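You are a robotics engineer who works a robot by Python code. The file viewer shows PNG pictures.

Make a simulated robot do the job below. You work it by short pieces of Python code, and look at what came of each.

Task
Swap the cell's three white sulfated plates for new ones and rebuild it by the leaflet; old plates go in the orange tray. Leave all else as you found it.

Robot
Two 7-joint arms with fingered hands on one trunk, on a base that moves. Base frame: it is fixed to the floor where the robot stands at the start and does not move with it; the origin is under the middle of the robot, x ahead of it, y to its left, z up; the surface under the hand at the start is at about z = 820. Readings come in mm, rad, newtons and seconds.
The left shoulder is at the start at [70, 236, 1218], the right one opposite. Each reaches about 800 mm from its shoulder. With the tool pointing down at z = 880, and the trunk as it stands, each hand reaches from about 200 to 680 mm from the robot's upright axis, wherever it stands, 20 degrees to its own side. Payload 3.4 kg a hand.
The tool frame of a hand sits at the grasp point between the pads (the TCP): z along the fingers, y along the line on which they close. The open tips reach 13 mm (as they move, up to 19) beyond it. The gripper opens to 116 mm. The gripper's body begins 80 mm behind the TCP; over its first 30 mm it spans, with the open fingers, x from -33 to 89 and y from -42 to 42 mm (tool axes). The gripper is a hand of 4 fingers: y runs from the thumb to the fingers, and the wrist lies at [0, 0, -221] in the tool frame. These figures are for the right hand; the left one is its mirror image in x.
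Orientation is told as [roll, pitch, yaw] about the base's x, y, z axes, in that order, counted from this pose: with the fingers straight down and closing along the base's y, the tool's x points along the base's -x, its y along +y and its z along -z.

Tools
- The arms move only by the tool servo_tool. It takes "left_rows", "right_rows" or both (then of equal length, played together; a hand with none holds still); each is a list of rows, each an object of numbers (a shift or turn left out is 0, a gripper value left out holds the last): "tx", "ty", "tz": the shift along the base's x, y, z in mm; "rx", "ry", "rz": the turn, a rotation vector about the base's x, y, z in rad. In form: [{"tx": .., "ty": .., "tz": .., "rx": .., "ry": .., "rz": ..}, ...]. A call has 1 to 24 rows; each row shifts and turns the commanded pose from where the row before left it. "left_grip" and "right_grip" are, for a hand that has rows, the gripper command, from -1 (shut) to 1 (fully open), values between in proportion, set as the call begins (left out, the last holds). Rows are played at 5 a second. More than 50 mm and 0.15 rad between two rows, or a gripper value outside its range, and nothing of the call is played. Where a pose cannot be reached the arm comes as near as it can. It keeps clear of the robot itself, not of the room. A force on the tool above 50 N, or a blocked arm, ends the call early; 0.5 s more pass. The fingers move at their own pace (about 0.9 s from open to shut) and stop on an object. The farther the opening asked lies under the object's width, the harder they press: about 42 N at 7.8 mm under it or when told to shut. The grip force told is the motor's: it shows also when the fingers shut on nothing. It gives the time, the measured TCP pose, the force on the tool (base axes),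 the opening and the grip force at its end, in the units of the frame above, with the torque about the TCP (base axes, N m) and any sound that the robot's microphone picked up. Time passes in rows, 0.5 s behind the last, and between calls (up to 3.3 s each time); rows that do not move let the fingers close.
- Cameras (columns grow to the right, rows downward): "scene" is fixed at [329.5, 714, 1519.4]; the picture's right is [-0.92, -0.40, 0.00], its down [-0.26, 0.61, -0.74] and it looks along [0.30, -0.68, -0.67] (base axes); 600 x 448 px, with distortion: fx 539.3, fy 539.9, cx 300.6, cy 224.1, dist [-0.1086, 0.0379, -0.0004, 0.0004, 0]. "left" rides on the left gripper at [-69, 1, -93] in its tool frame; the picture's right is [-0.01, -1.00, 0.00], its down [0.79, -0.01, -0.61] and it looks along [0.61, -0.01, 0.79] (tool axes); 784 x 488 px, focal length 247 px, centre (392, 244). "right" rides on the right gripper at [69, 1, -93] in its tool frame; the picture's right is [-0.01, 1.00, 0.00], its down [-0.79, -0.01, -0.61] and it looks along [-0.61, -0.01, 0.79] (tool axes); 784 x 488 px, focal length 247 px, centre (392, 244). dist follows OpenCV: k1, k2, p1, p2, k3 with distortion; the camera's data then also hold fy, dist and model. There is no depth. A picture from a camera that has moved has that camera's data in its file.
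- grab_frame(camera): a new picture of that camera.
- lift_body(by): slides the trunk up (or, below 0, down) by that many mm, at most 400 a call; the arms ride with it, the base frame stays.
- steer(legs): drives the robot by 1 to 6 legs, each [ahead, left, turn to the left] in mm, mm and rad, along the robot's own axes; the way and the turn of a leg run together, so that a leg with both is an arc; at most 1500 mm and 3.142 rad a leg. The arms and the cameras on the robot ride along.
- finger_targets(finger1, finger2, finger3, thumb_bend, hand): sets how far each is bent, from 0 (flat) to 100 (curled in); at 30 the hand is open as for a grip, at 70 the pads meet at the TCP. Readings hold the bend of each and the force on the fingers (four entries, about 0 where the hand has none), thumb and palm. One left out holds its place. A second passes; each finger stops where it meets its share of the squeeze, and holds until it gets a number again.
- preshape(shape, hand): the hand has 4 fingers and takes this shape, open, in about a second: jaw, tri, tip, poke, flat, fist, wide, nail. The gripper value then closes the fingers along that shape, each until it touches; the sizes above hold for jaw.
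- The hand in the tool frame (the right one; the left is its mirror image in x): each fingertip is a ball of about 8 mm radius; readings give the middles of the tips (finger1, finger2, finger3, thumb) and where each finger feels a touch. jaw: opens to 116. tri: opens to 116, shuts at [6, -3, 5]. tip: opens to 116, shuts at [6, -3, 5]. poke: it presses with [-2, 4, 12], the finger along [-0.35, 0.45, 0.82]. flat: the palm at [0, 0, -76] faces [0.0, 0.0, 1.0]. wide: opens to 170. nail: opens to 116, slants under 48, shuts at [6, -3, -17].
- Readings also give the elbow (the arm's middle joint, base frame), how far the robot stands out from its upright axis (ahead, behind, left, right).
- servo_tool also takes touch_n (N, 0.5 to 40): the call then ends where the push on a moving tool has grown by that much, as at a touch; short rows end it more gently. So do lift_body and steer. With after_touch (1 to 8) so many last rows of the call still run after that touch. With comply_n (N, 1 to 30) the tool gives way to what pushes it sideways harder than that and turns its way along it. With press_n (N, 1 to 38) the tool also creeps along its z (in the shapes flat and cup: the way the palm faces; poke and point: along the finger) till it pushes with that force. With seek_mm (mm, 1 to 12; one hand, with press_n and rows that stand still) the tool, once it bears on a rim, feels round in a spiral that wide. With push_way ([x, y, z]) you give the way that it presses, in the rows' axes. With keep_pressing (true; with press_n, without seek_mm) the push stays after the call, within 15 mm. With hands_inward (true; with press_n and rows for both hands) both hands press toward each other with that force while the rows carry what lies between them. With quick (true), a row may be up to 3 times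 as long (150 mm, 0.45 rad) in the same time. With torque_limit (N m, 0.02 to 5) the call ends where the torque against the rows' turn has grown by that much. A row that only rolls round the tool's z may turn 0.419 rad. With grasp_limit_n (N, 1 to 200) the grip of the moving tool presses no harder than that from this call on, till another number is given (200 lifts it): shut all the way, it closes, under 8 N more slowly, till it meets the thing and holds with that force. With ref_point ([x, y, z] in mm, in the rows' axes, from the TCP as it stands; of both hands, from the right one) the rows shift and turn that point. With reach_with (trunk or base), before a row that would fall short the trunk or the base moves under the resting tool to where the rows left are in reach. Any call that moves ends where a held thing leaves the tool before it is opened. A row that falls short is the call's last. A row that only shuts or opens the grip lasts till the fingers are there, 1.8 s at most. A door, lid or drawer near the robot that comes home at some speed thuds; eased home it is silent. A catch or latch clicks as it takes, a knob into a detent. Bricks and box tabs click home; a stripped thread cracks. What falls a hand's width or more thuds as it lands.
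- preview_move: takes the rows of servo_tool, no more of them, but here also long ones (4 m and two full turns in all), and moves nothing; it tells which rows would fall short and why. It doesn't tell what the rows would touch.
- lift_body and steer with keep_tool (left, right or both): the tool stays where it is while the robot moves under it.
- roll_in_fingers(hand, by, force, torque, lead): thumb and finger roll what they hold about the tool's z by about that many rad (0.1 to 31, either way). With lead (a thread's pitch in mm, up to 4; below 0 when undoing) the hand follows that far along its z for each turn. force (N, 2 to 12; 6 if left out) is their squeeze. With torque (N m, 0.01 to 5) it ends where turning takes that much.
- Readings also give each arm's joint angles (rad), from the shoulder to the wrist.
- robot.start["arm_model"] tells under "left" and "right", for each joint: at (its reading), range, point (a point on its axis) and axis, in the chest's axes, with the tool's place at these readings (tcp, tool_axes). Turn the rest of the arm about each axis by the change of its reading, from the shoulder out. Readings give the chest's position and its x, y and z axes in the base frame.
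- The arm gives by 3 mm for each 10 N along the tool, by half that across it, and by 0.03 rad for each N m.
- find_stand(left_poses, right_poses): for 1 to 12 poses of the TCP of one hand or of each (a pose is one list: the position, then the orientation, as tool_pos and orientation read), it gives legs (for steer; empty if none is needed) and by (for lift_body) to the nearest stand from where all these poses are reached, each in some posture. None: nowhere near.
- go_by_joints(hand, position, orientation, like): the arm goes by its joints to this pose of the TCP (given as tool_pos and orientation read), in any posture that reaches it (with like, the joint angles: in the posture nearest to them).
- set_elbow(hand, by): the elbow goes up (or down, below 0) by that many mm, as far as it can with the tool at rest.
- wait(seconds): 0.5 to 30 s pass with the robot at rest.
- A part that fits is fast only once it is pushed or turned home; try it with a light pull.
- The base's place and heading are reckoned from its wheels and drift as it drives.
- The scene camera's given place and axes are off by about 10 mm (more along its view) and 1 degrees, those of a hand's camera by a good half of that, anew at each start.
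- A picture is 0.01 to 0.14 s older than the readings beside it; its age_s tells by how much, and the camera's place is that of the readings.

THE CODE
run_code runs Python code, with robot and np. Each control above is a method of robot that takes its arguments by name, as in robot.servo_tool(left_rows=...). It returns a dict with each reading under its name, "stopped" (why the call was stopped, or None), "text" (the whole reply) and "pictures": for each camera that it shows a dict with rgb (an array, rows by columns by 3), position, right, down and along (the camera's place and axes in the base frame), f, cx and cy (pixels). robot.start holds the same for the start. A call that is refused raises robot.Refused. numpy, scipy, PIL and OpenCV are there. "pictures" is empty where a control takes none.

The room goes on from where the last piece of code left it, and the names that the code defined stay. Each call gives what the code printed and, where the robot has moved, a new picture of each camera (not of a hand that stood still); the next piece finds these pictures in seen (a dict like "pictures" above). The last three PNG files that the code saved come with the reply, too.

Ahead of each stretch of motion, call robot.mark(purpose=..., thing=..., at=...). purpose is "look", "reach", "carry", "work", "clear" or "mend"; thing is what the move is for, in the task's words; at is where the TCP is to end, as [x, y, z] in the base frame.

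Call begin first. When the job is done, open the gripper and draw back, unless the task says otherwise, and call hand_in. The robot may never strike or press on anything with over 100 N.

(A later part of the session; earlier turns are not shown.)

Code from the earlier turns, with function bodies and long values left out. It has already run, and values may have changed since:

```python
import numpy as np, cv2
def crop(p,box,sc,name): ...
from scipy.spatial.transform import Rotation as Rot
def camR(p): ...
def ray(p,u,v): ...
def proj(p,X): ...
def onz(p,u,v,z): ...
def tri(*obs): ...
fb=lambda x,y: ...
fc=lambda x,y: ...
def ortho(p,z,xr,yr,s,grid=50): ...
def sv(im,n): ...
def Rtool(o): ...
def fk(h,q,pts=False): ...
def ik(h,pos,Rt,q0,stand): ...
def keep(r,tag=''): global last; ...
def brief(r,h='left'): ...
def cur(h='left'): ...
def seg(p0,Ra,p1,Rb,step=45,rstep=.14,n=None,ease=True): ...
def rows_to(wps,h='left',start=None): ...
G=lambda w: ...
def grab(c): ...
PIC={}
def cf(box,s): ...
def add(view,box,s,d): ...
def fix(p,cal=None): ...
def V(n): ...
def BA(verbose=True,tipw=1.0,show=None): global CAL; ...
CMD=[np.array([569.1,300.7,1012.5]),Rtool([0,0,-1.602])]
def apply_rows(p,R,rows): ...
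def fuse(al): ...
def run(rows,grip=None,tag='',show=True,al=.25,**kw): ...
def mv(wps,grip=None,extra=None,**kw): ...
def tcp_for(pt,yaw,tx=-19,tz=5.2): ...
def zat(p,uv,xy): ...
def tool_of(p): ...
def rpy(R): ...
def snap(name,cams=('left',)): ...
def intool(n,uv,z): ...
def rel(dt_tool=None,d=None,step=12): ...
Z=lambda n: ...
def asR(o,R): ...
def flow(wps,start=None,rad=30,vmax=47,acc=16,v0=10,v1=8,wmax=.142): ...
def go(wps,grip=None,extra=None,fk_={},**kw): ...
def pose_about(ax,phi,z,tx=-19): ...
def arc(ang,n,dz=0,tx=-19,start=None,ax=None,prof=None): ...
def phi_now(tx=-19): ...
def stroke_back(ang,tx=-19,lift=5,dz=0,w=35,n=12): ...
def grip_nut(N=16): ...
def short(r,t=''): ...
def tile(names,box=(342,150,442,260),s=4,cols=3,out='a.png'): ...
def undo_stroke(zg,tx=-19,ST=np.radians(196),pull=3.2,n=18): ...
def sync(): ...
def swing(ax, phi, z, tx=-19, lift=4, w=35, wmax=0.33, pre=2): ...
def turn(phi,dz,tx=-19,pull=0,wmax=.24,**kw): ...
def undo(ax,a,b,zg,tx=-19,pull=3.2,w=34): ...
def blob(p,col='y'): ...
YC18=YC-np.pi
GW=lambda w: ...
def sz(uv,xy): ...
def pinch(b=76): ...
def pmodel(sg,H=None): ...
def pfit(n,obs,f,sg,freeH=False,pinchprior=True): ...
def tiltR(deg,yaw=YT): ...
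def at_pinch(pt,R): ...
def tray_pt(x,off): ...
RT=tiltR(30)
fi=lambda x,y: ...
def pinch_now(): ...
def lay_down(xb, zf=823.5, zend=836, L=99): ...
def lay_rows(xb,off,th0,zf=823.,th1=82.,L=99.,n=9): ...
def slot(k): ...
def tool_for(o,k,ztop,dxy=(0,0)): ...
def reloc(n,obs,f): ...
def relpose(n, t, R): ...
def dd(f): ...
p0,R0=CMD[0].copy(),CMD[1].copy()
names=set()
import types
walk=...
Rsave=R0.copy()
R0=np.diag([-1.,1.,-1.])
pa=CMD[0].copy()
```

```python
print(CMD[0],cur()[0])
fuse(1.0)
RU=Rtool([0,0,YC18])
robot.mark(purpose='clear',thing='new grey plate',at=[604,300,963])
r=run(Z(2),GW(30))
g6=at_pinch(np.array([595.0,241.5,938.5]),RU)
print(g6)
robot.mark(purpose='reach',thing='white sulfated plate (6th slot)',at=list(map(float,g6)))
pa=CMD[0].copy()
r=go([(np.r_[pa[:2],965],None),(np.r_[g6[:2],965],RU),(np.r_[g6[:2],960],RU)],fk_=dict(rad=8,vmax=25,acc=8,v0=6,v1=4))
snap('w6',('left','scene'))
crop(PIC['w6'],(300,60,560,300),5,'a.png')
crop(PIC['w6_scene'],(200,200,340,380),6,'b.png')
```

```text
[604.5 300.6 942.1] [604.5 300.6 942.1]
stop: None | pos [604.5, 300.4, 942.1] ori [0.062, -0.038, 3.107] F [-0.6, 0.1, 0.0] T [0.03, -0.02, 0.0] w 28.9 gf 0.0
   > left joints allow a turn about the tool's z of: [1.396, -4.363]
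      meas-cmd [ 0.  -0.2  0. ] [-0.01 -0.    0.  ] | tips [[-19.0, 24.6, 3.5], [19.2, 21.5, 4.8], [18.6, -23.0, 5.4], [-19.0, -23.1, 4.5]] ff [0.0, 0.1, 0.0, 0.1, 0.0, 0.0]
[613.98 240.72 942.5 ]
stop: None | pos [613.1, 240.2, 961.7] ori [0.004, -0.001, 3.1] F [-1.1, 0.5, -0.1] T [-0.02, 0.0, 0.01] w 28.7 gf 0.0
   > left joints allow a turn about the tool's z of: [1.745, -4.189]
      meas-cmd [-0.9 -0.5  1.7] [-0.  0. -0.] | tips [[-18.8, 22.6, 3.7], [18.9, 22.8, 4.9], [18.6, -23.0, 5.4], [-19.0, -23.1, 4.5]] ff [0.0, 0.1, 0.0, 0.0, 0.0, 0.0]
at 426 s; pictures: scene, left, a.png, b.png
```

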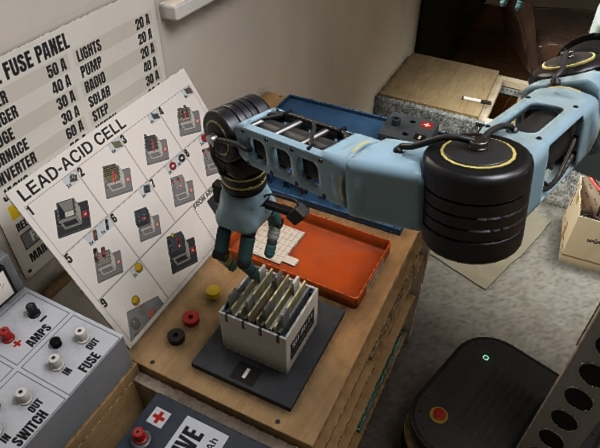

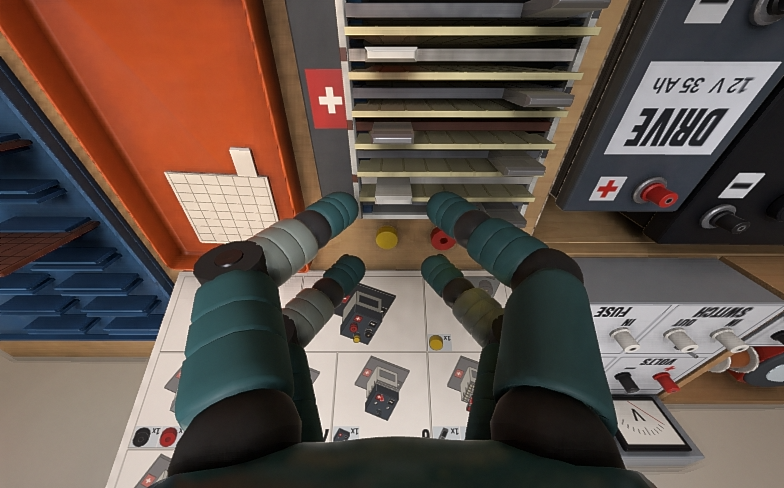

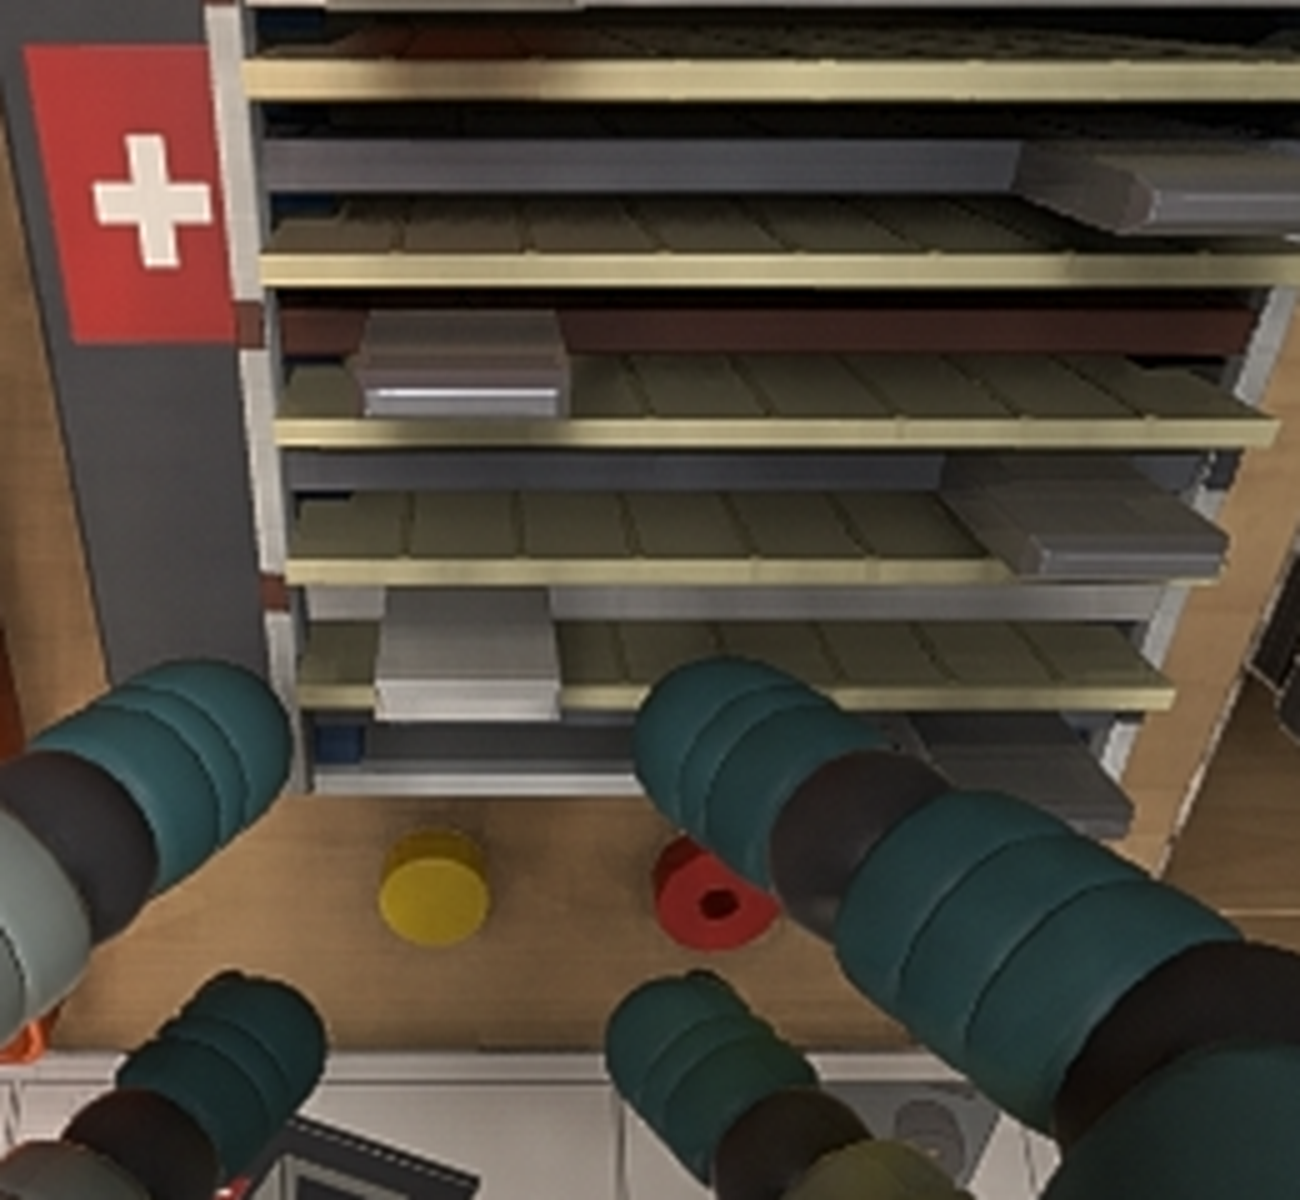

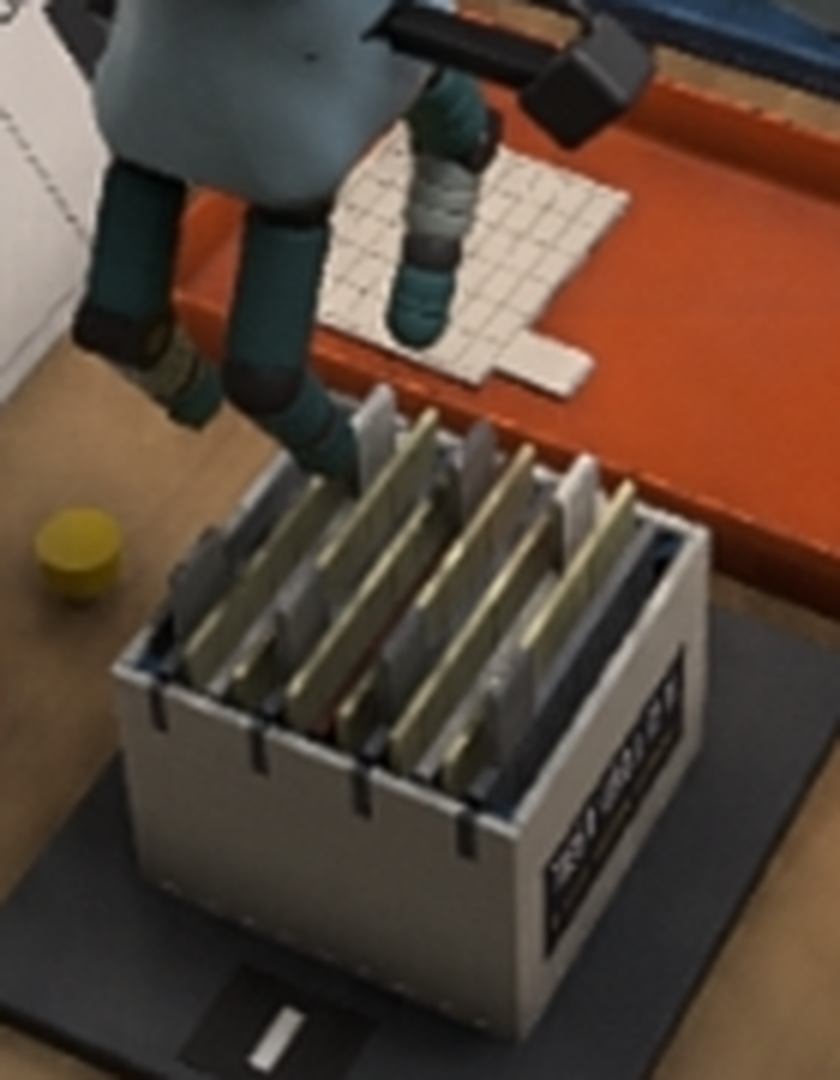

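```python
f=cf((300,60),5)
print(intool('w6',f(468,706),945.5))
print(intool('w6',f(464,403),945.5))
print(intool('w6',f(1135,558),945.5))
f=cf((0,0),1)
print(intool('w6',f(392,51),945.5))
print(CMD[0],cur()[0])
```

```text
(array([594.86, 240.66, 945.5 ]), array([-16.87,  -0.02,  15.88]))
(array([566.88, 241.37, 945.5 ]), array([-44.86,   0.47,  15.94]))
(array([582.47, 300.91, 945.5 ]), array([-31.83, -59.68,  15.67]))
(array([537.57, 242.25, 945.5 ]), array([-74.17,   0.85,  16.01]))
[613.76 240.59 960.42] [613.1 240.2 961.7]
at 426 s; pictures: none, as the robot has not moved
```

```python
tg=np.array([615.2,240.0,942.3])
r=mv([(tg+[0,0,9],RU,9),(tg,RU,5)],touch_n=6)
r=run(Z(7),-1,grasp_limit_n=32)
snap('w6g',('left',))
crop(PIC['w6g'],(300,100,500,280),6,'a.png')
```

```text
stop: None | pos [614.7, 238.3, 942.0] ori [0.008, -0.001, 3.099] F [-0.2, -0.5, -0.3] T [0.0, 0.01, -0.03] w 28.7 gf 0.1
   > left joints allow a turn about the tool's z of: [1.745, -4.189]
      meas-cmd [-0.5 -1.7 -0.3] [-0.01  0.   -0.  ] | tips [[-18.8, 22.6, 3.7], [18.9, 22.8, 4.9], [18.6, -23.0, 5.4], [-19.0, -23.1, 4.5]] ff [0.0, 0.0, 0.0, 0.0, 0.0, 0.0]
stop: None | pos [614.3, 240.0, 941.6] ori [0.009, -0.001, 3.099] F [0.0, -1.3, 0.3] T [-0.05, 0.01, -0.03] w 10.8 gf 31.9
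   > left joints allow a turn about the tool's z of: [1.745, -4.189]
      meas-cmd [-0.8  0.4 -0.6] [-0.01  0.   -0.  ] | tips [[-19.3, 13.9, 3.4], [19.1, 3.7, 2.7], [18.7, -4.5, 4.3], [-18.9, -12.6, 2.7]] ff [30.0, 0.0, 0.1, 0.0, 30.1, 0.0]
at 430 s; pictures: scene, left, a.png
```

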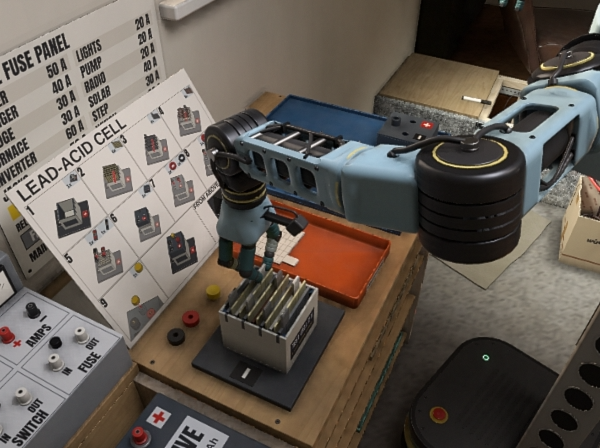

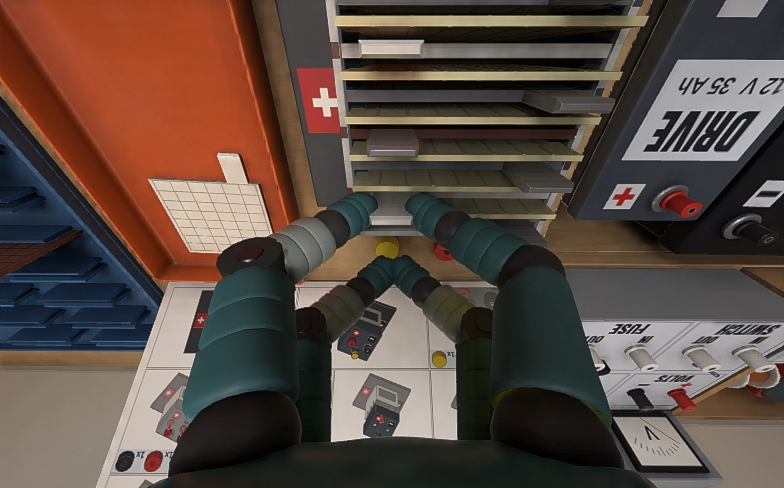

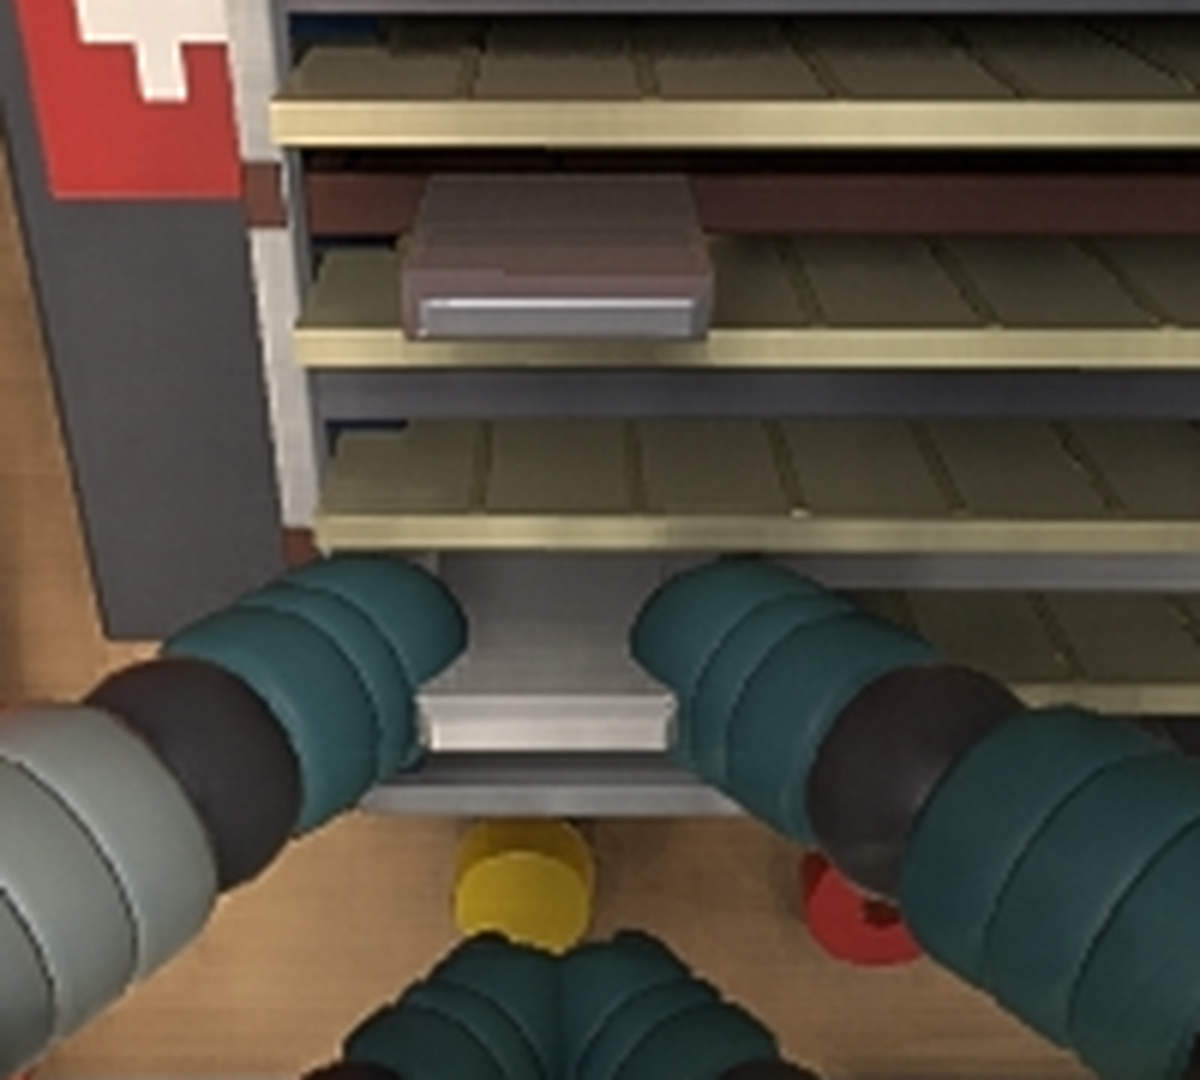

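```python
xb=589; of=-28
lr=lay_rows(xb,of,17)
print([w_[0].round(0).tolist() for w_ in lr])
pk=np.r_[tray_pt(xb-99*np.sin(np.radians(17)),of),935]
tg=at_pinch(pk,RT); print(pk,tg)
robot.mark(purpose='carry',thing='white sulfated plate (to the orange tray)',at=list(map(float,lr[-1][0])))
pa=CMD[0].copy(); pa[:2]=[614.6,240.0]
r=mv([(np.r_[pa[:2],952],None,5),(np.r_[pa[:2],1040],None,11)],touch_n=9)
snap('w6u',('left','scene'))
crop(PIC['w6u_scene'],(200,200,340,380),6,'b.png')
```

```text
[[574.0, 44.0, 932.0], [563.0, 44.0, 927.0], [552.0, 45.0, 921.0], [542.0, 46.0, 914.0], [532.0, 46.0, 906.0], [524.0, 47.0, 896.0], [517.0, 47.0, 886.0], [512.0, 48.0, 875.0], [508.0, 48.0, 863.0], [505.0, 48.0, 851.0]]
[560.06  44.53 935.  ] [574.48  43.58 947.96]
stop: None | pos [613.8, 240.0, 1039.6] ori [0.002, -0.003, 3.099] F [-0.5, -0.3, -2.0] T [-0.07, -0.01, 0.03] w 10.8 gf 32.0
   > left joints allow a turn about the tool's z of: [1.745, -4.189]
      meas-cmd [-0.8  0.  -0.4] [ 0.  0. -0.] | tips [[-19.3, 13.9, 3.4], [19.1, 3.7, 2.7], [18.7, -4.5, 4.3], [-18.3, -12.6, 2.7]] ff [30.1, 0.0, 0.0, 0.1, 30.1, 0.0]
at 434 s; pictures: scene, left, b.png
```

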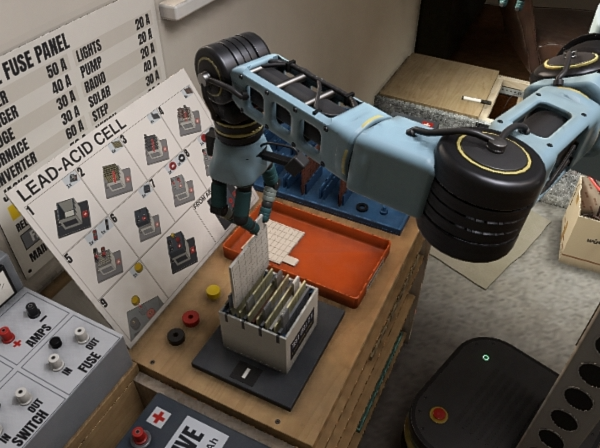

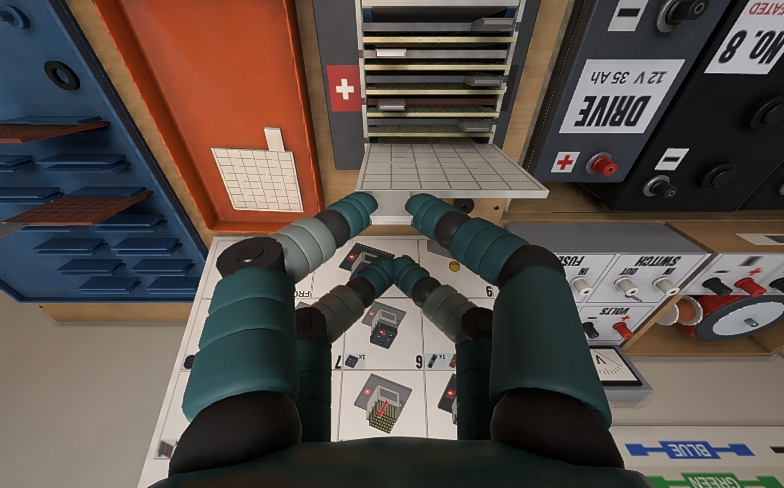

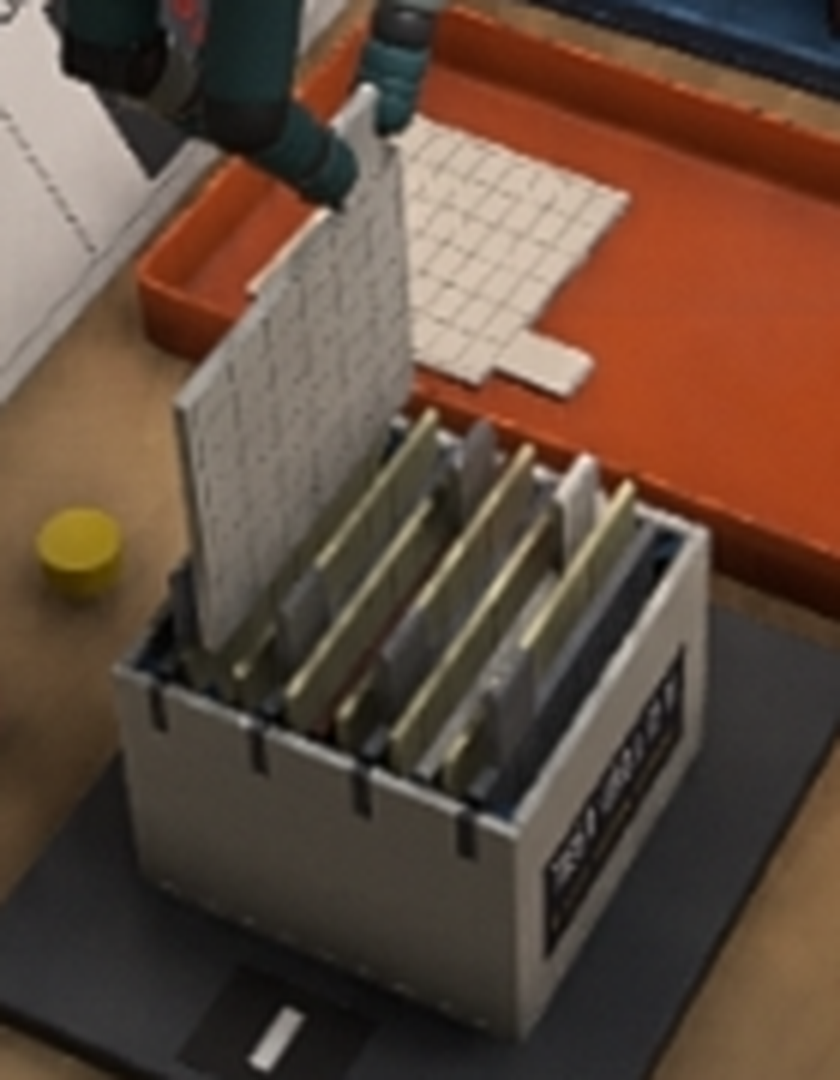

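```python
pa=CMD[0].copy()
Rm=tiltR(14,-0.055)
r=go([(np.r_[pa[:2],1070],None),(np.array([590,95,1066.]),Rm),(tg+[0,0,55],RT),(tg+[0,0,6],RT)],fk_=dict(rad=22,vmax=32,acc=8,v0=8,v1=5))
snap('w6t',('left','scene'))
crop(PIC['w6t'],(200,20,600,300),4,'a.png')
crop(PIC['w6t_scene'],(210,150,410,330),6,'b.png')
```

```text
PREVIEW left hand would fall short: row 9 (row 9: joint 4 at its end (1 is at the shoulder); short by 18.0 mm and 0.07 rad; the last pose is in reach with the trunk moved by 50.0 mm; with reach_with the robot looks for a place from which the rows are in reach)
left fingertips at the last pose, as now bent (base frame): [[559.0, 31.0, 941.0], [592.0, 39.0, 961.0], [593.0, 48.0, 960.0], [561.0, 58.0, 942.0]]
at 434 s; pictures: scene, a.png, b.png
```

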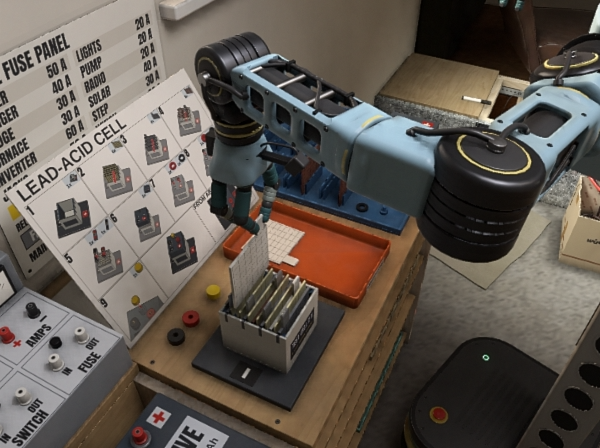

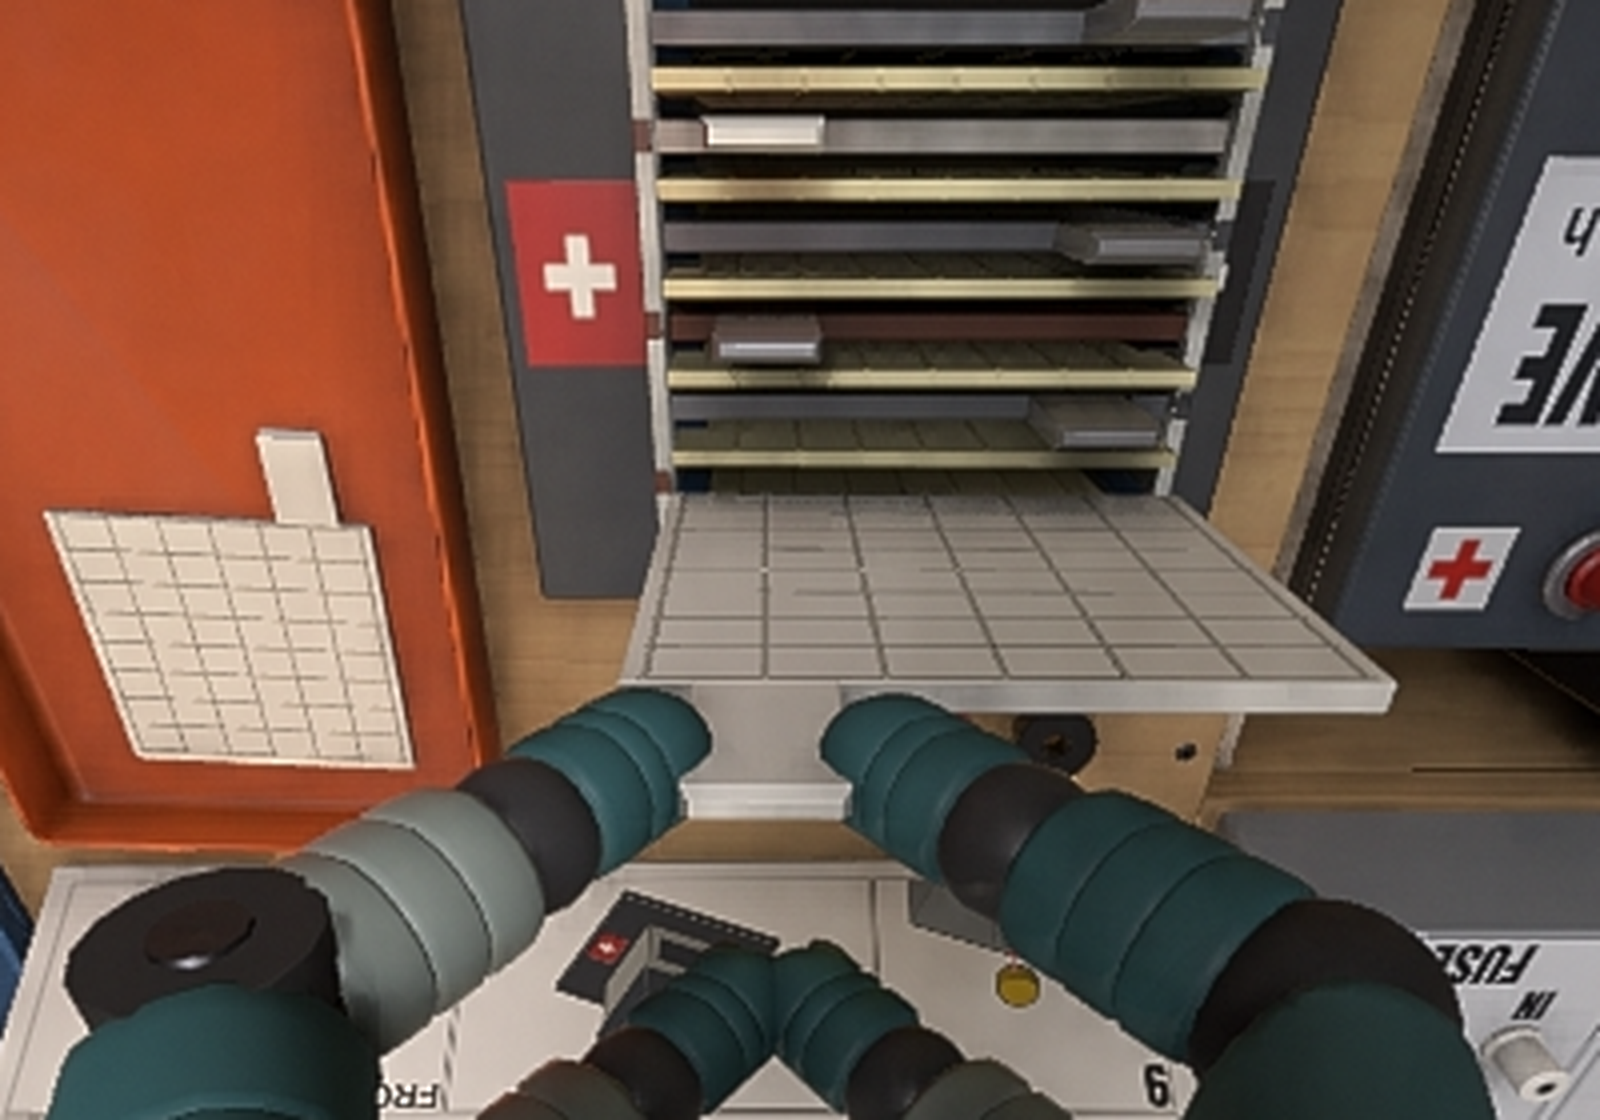

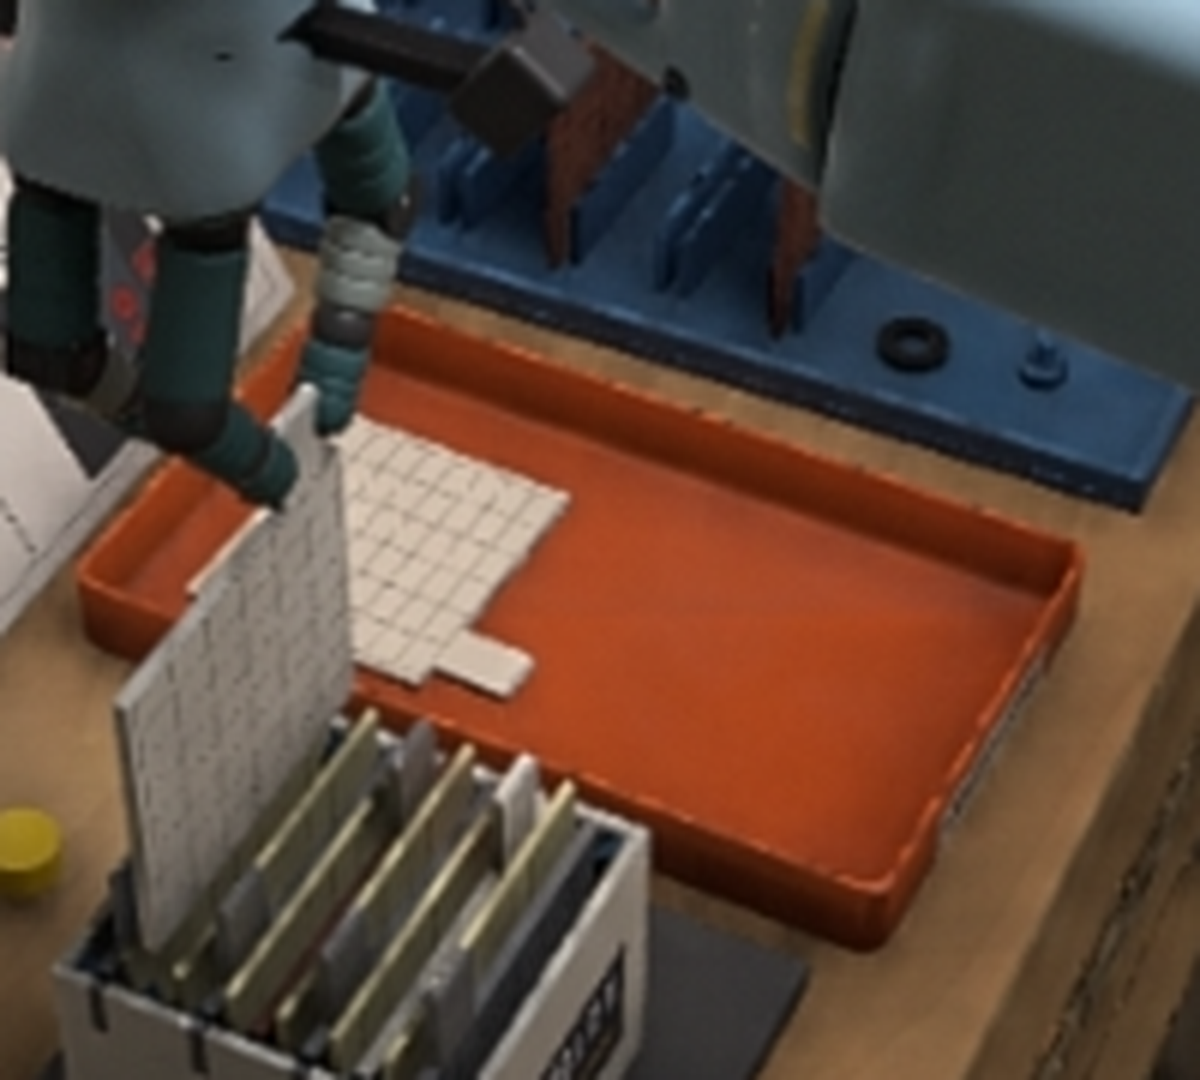

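```python
xb=694; of=-30
lr=lay_rows(xb,of,17,zf=827.5)
pk=np.r_[tray_pt(xb-99*np.sin(np.radians(17)),of),939]
tg=at_pinch(pk,RT); print(pk,tg)
robot.mark(purpose='carry',thing='white sulfated plate (to the orange tray)',at=list(map(float,lr[-1][0])))
pa=CMD[0].copy()
Rm=tiltR(14,-0.055)
r=go([(np.r_[pa[:2],1070],None),(np.array([660,90,1064.]),Rm),(tg+[0,0,55],RT),(tg,RT)],fk_=dict(rad=22,vmax=32,acc=8,v0=8,v1=5))
snap('w6t',('left','scene'))
crop(PIC['w6t'],(200,20,600,300),4,'a.png')
crop(PIC['w6t_scene'],(210,150,410,330),6,'b.png')
```

```text
[665.06  35.6  939.  ] [679.48  34.65 951.96]
stop: None | pos [679.9, 34.8, 951.7] ori [0.001, 0.519, 3.076] F [0.8, -0.2, -2.0] T [-0.07, 0.03, 0.02] w 10.9 gf 32.1
   > left joints allow a turn about the tool's z of: [2.618, -3.491]
      meas-cmd [ 0.4  0.2 -0.3] [-0.    0.01 -0.  ] | tips [[-19.3, 13.9, 3.4], [19.1, 3.7, 2.7], [18.7, -4.5, 4.3], [-18.9, -12.5, 2.7]] ff [29.5, 0.1, 0.0, 0.1, 29.5, 0.0]
at 438 s; pictures: scene, left, a.png, b.png
```

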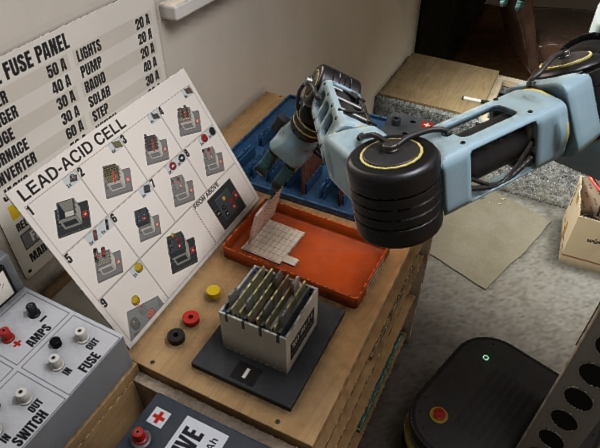

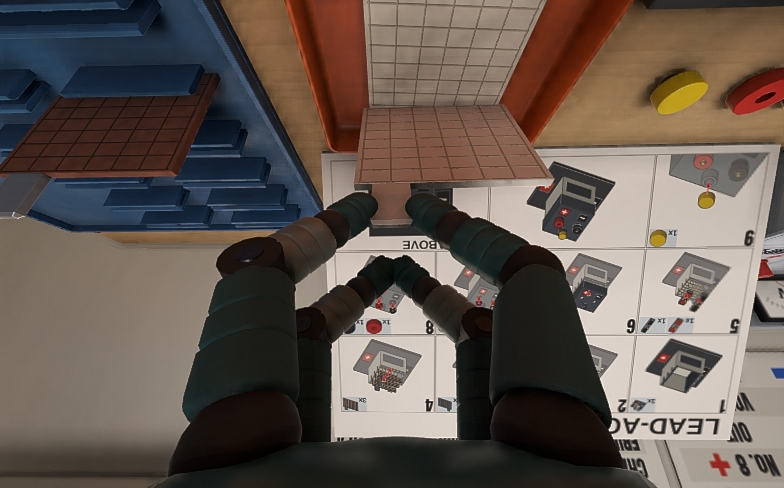

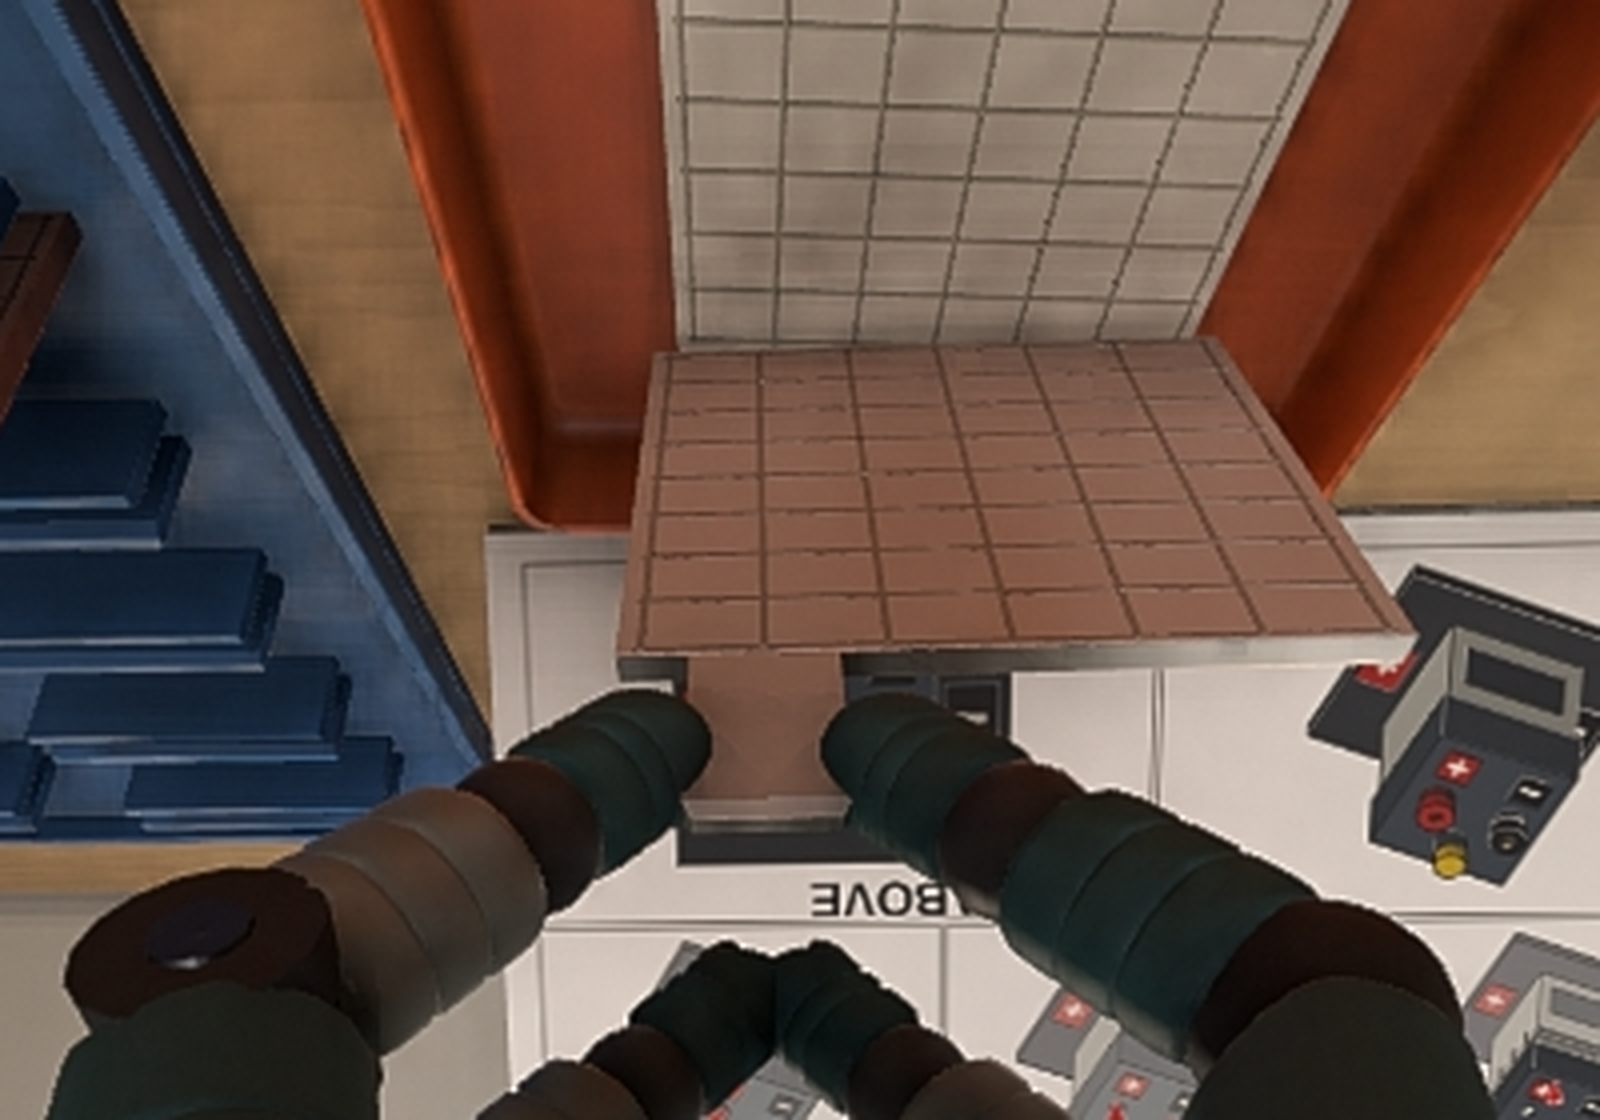

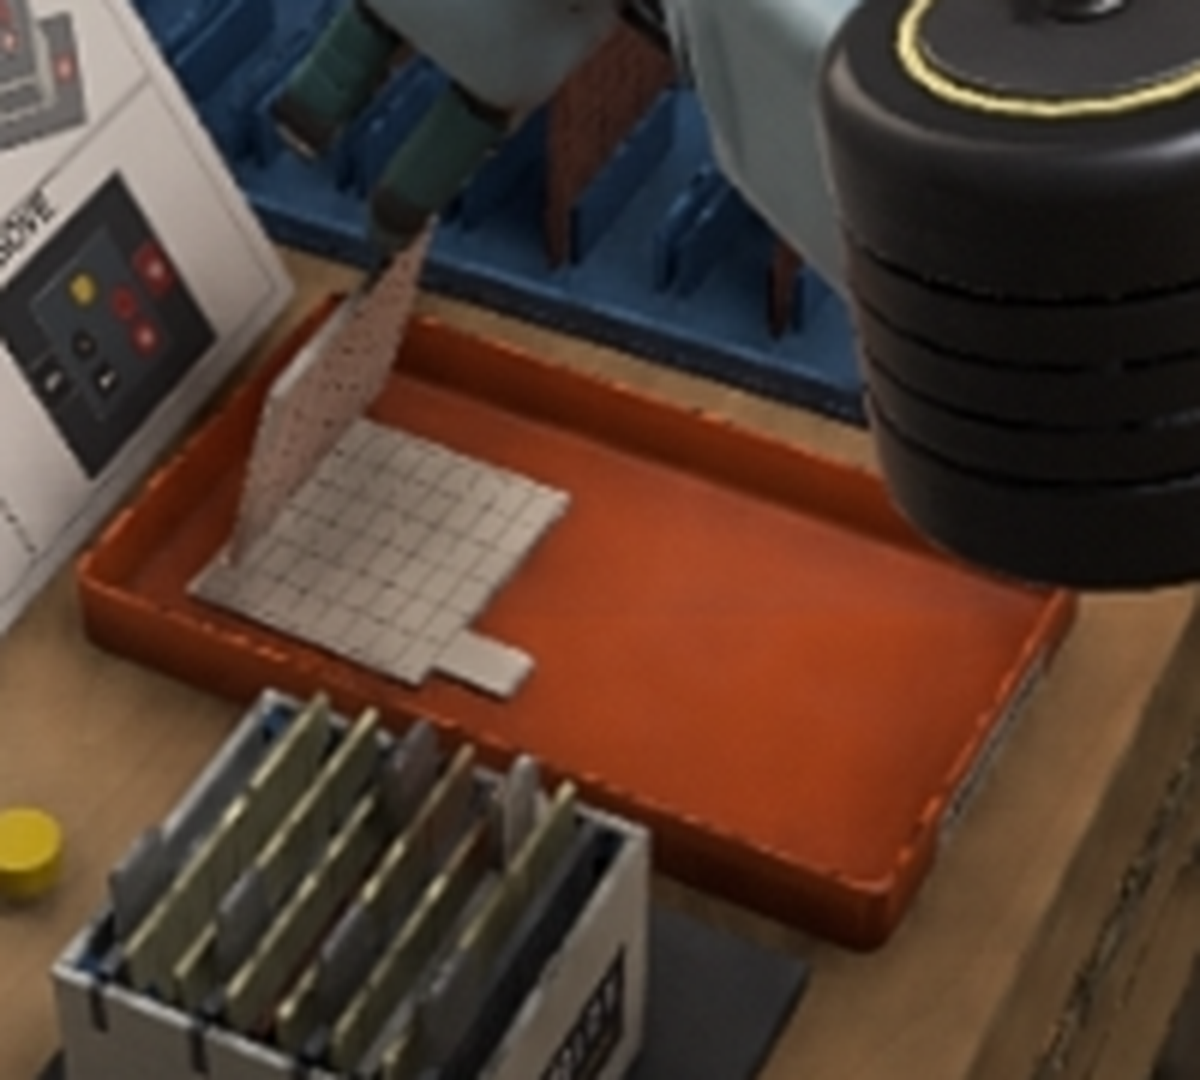

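```python
f=cf((200,20),4)
o=pfit('w6t',dict(tl=(617,656),tr=(1418,632),bl=(655,354),br=(1215,337)),f,-1)
pp=PIC['w6t']
Rw=pp['tR']@o[1]; tw=pp['tp']+pp['tR']@o[0]
print(Rw,tw)
for c in ([0,-48,-82],[0,48,-82]): print(tw+Rw@np.array(c))
print(np.degrees(np.arctan2(-Rw[0,2],Rw[2,2])))
```

```text
top mid [730.8  79.7 879.7] rot deg (roll about x, pitch about y, yaw) [-114.38   -4.79  -91.53] H 82.0 res 120.2
 bottom mid [657.5  44.3 889.5] pinch in plate [ 50.5 -11.1 -85.4]
[[ 0.27  0.36  0.89]
 [-0.31 -0.85  0.43]
 [ 0.91 -0.39 -0.12]] [730.8   79.67 879.71]
[640.35  85.02 908.32]
[674.56   3.62 870.64]
-97.58940673013278
at 438 s; pictures: none, as the robot has not moved
```

```python
o=pfit('w6t',dict(tr=(617,656),tl=(1418,632),br=(655,354),bl=(1215,337)),f,-1)
Rw=pp['tR']@o[1]; tw=pp['tp']+pp['tR']@o[0]
print(Rw,tw)
for c in ([0,-48,-82],[0,48,-82]): print(tw+Rw@np.array(c))
print(np.degrees(np.arctan2(-Rw[0,2],Rw[2,2])))
```

```text
top mid [671.   65.4 923.3] rot deg (roll about x, pitch about y, yaw) [ -1.28 -15.69  -0.03] H 82.0 res 0.7
 bottom mid [693.1  62.6 844.4] pinch in plate [ -1.  -29.4  17.2]
[[ 0.96  0.04 -0.27]
 [-0.04  1.    0.03]
 [ 0.27 -0.02  0.96]] [670.99  65.36 923.31]
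[690.93  14.69 845.44]
[695.21 110.58 843.33]
15.625037055917213
at 438 s; pictures: none, as the robot has not moved
```

```python
lr=lay_rows(693,-29,15.6,zf=827.3)
r=mv(lr,grasp_limit_n=16)
snap('w6l',('left','scene'))
crop(PIC['w6l'],(150,0,650,330),3,'a.png')
crop(PIC['w6l_scene'],(210,150,410,330),6,'b.png')
```

```text
stop: None | pos [609.2, 40.8, 854.8] ori [-0.001, 0.52, 3.077] F [-0.1, 0.2, -0.4] T [0.0, -0.03, 0.01] w 9.9 gf 16.2
   > left joints allow a turn about the tool's z of: [2.967, -3.142]
      meas-cmd [-0.2  0.5 -0.2] [0. 0. 0.] | tips [[-19.3, 13.9, 3.4], [18.7, 5.4, 4.1], [18.7, -4.5, 4.3], [-19.2, -14.5, 3.4]] ff [14.5, 0.0, 0.1, 0.1, 14.8, 0.0]
at 441 s; pictures: scene, left, a.png, b.png
```

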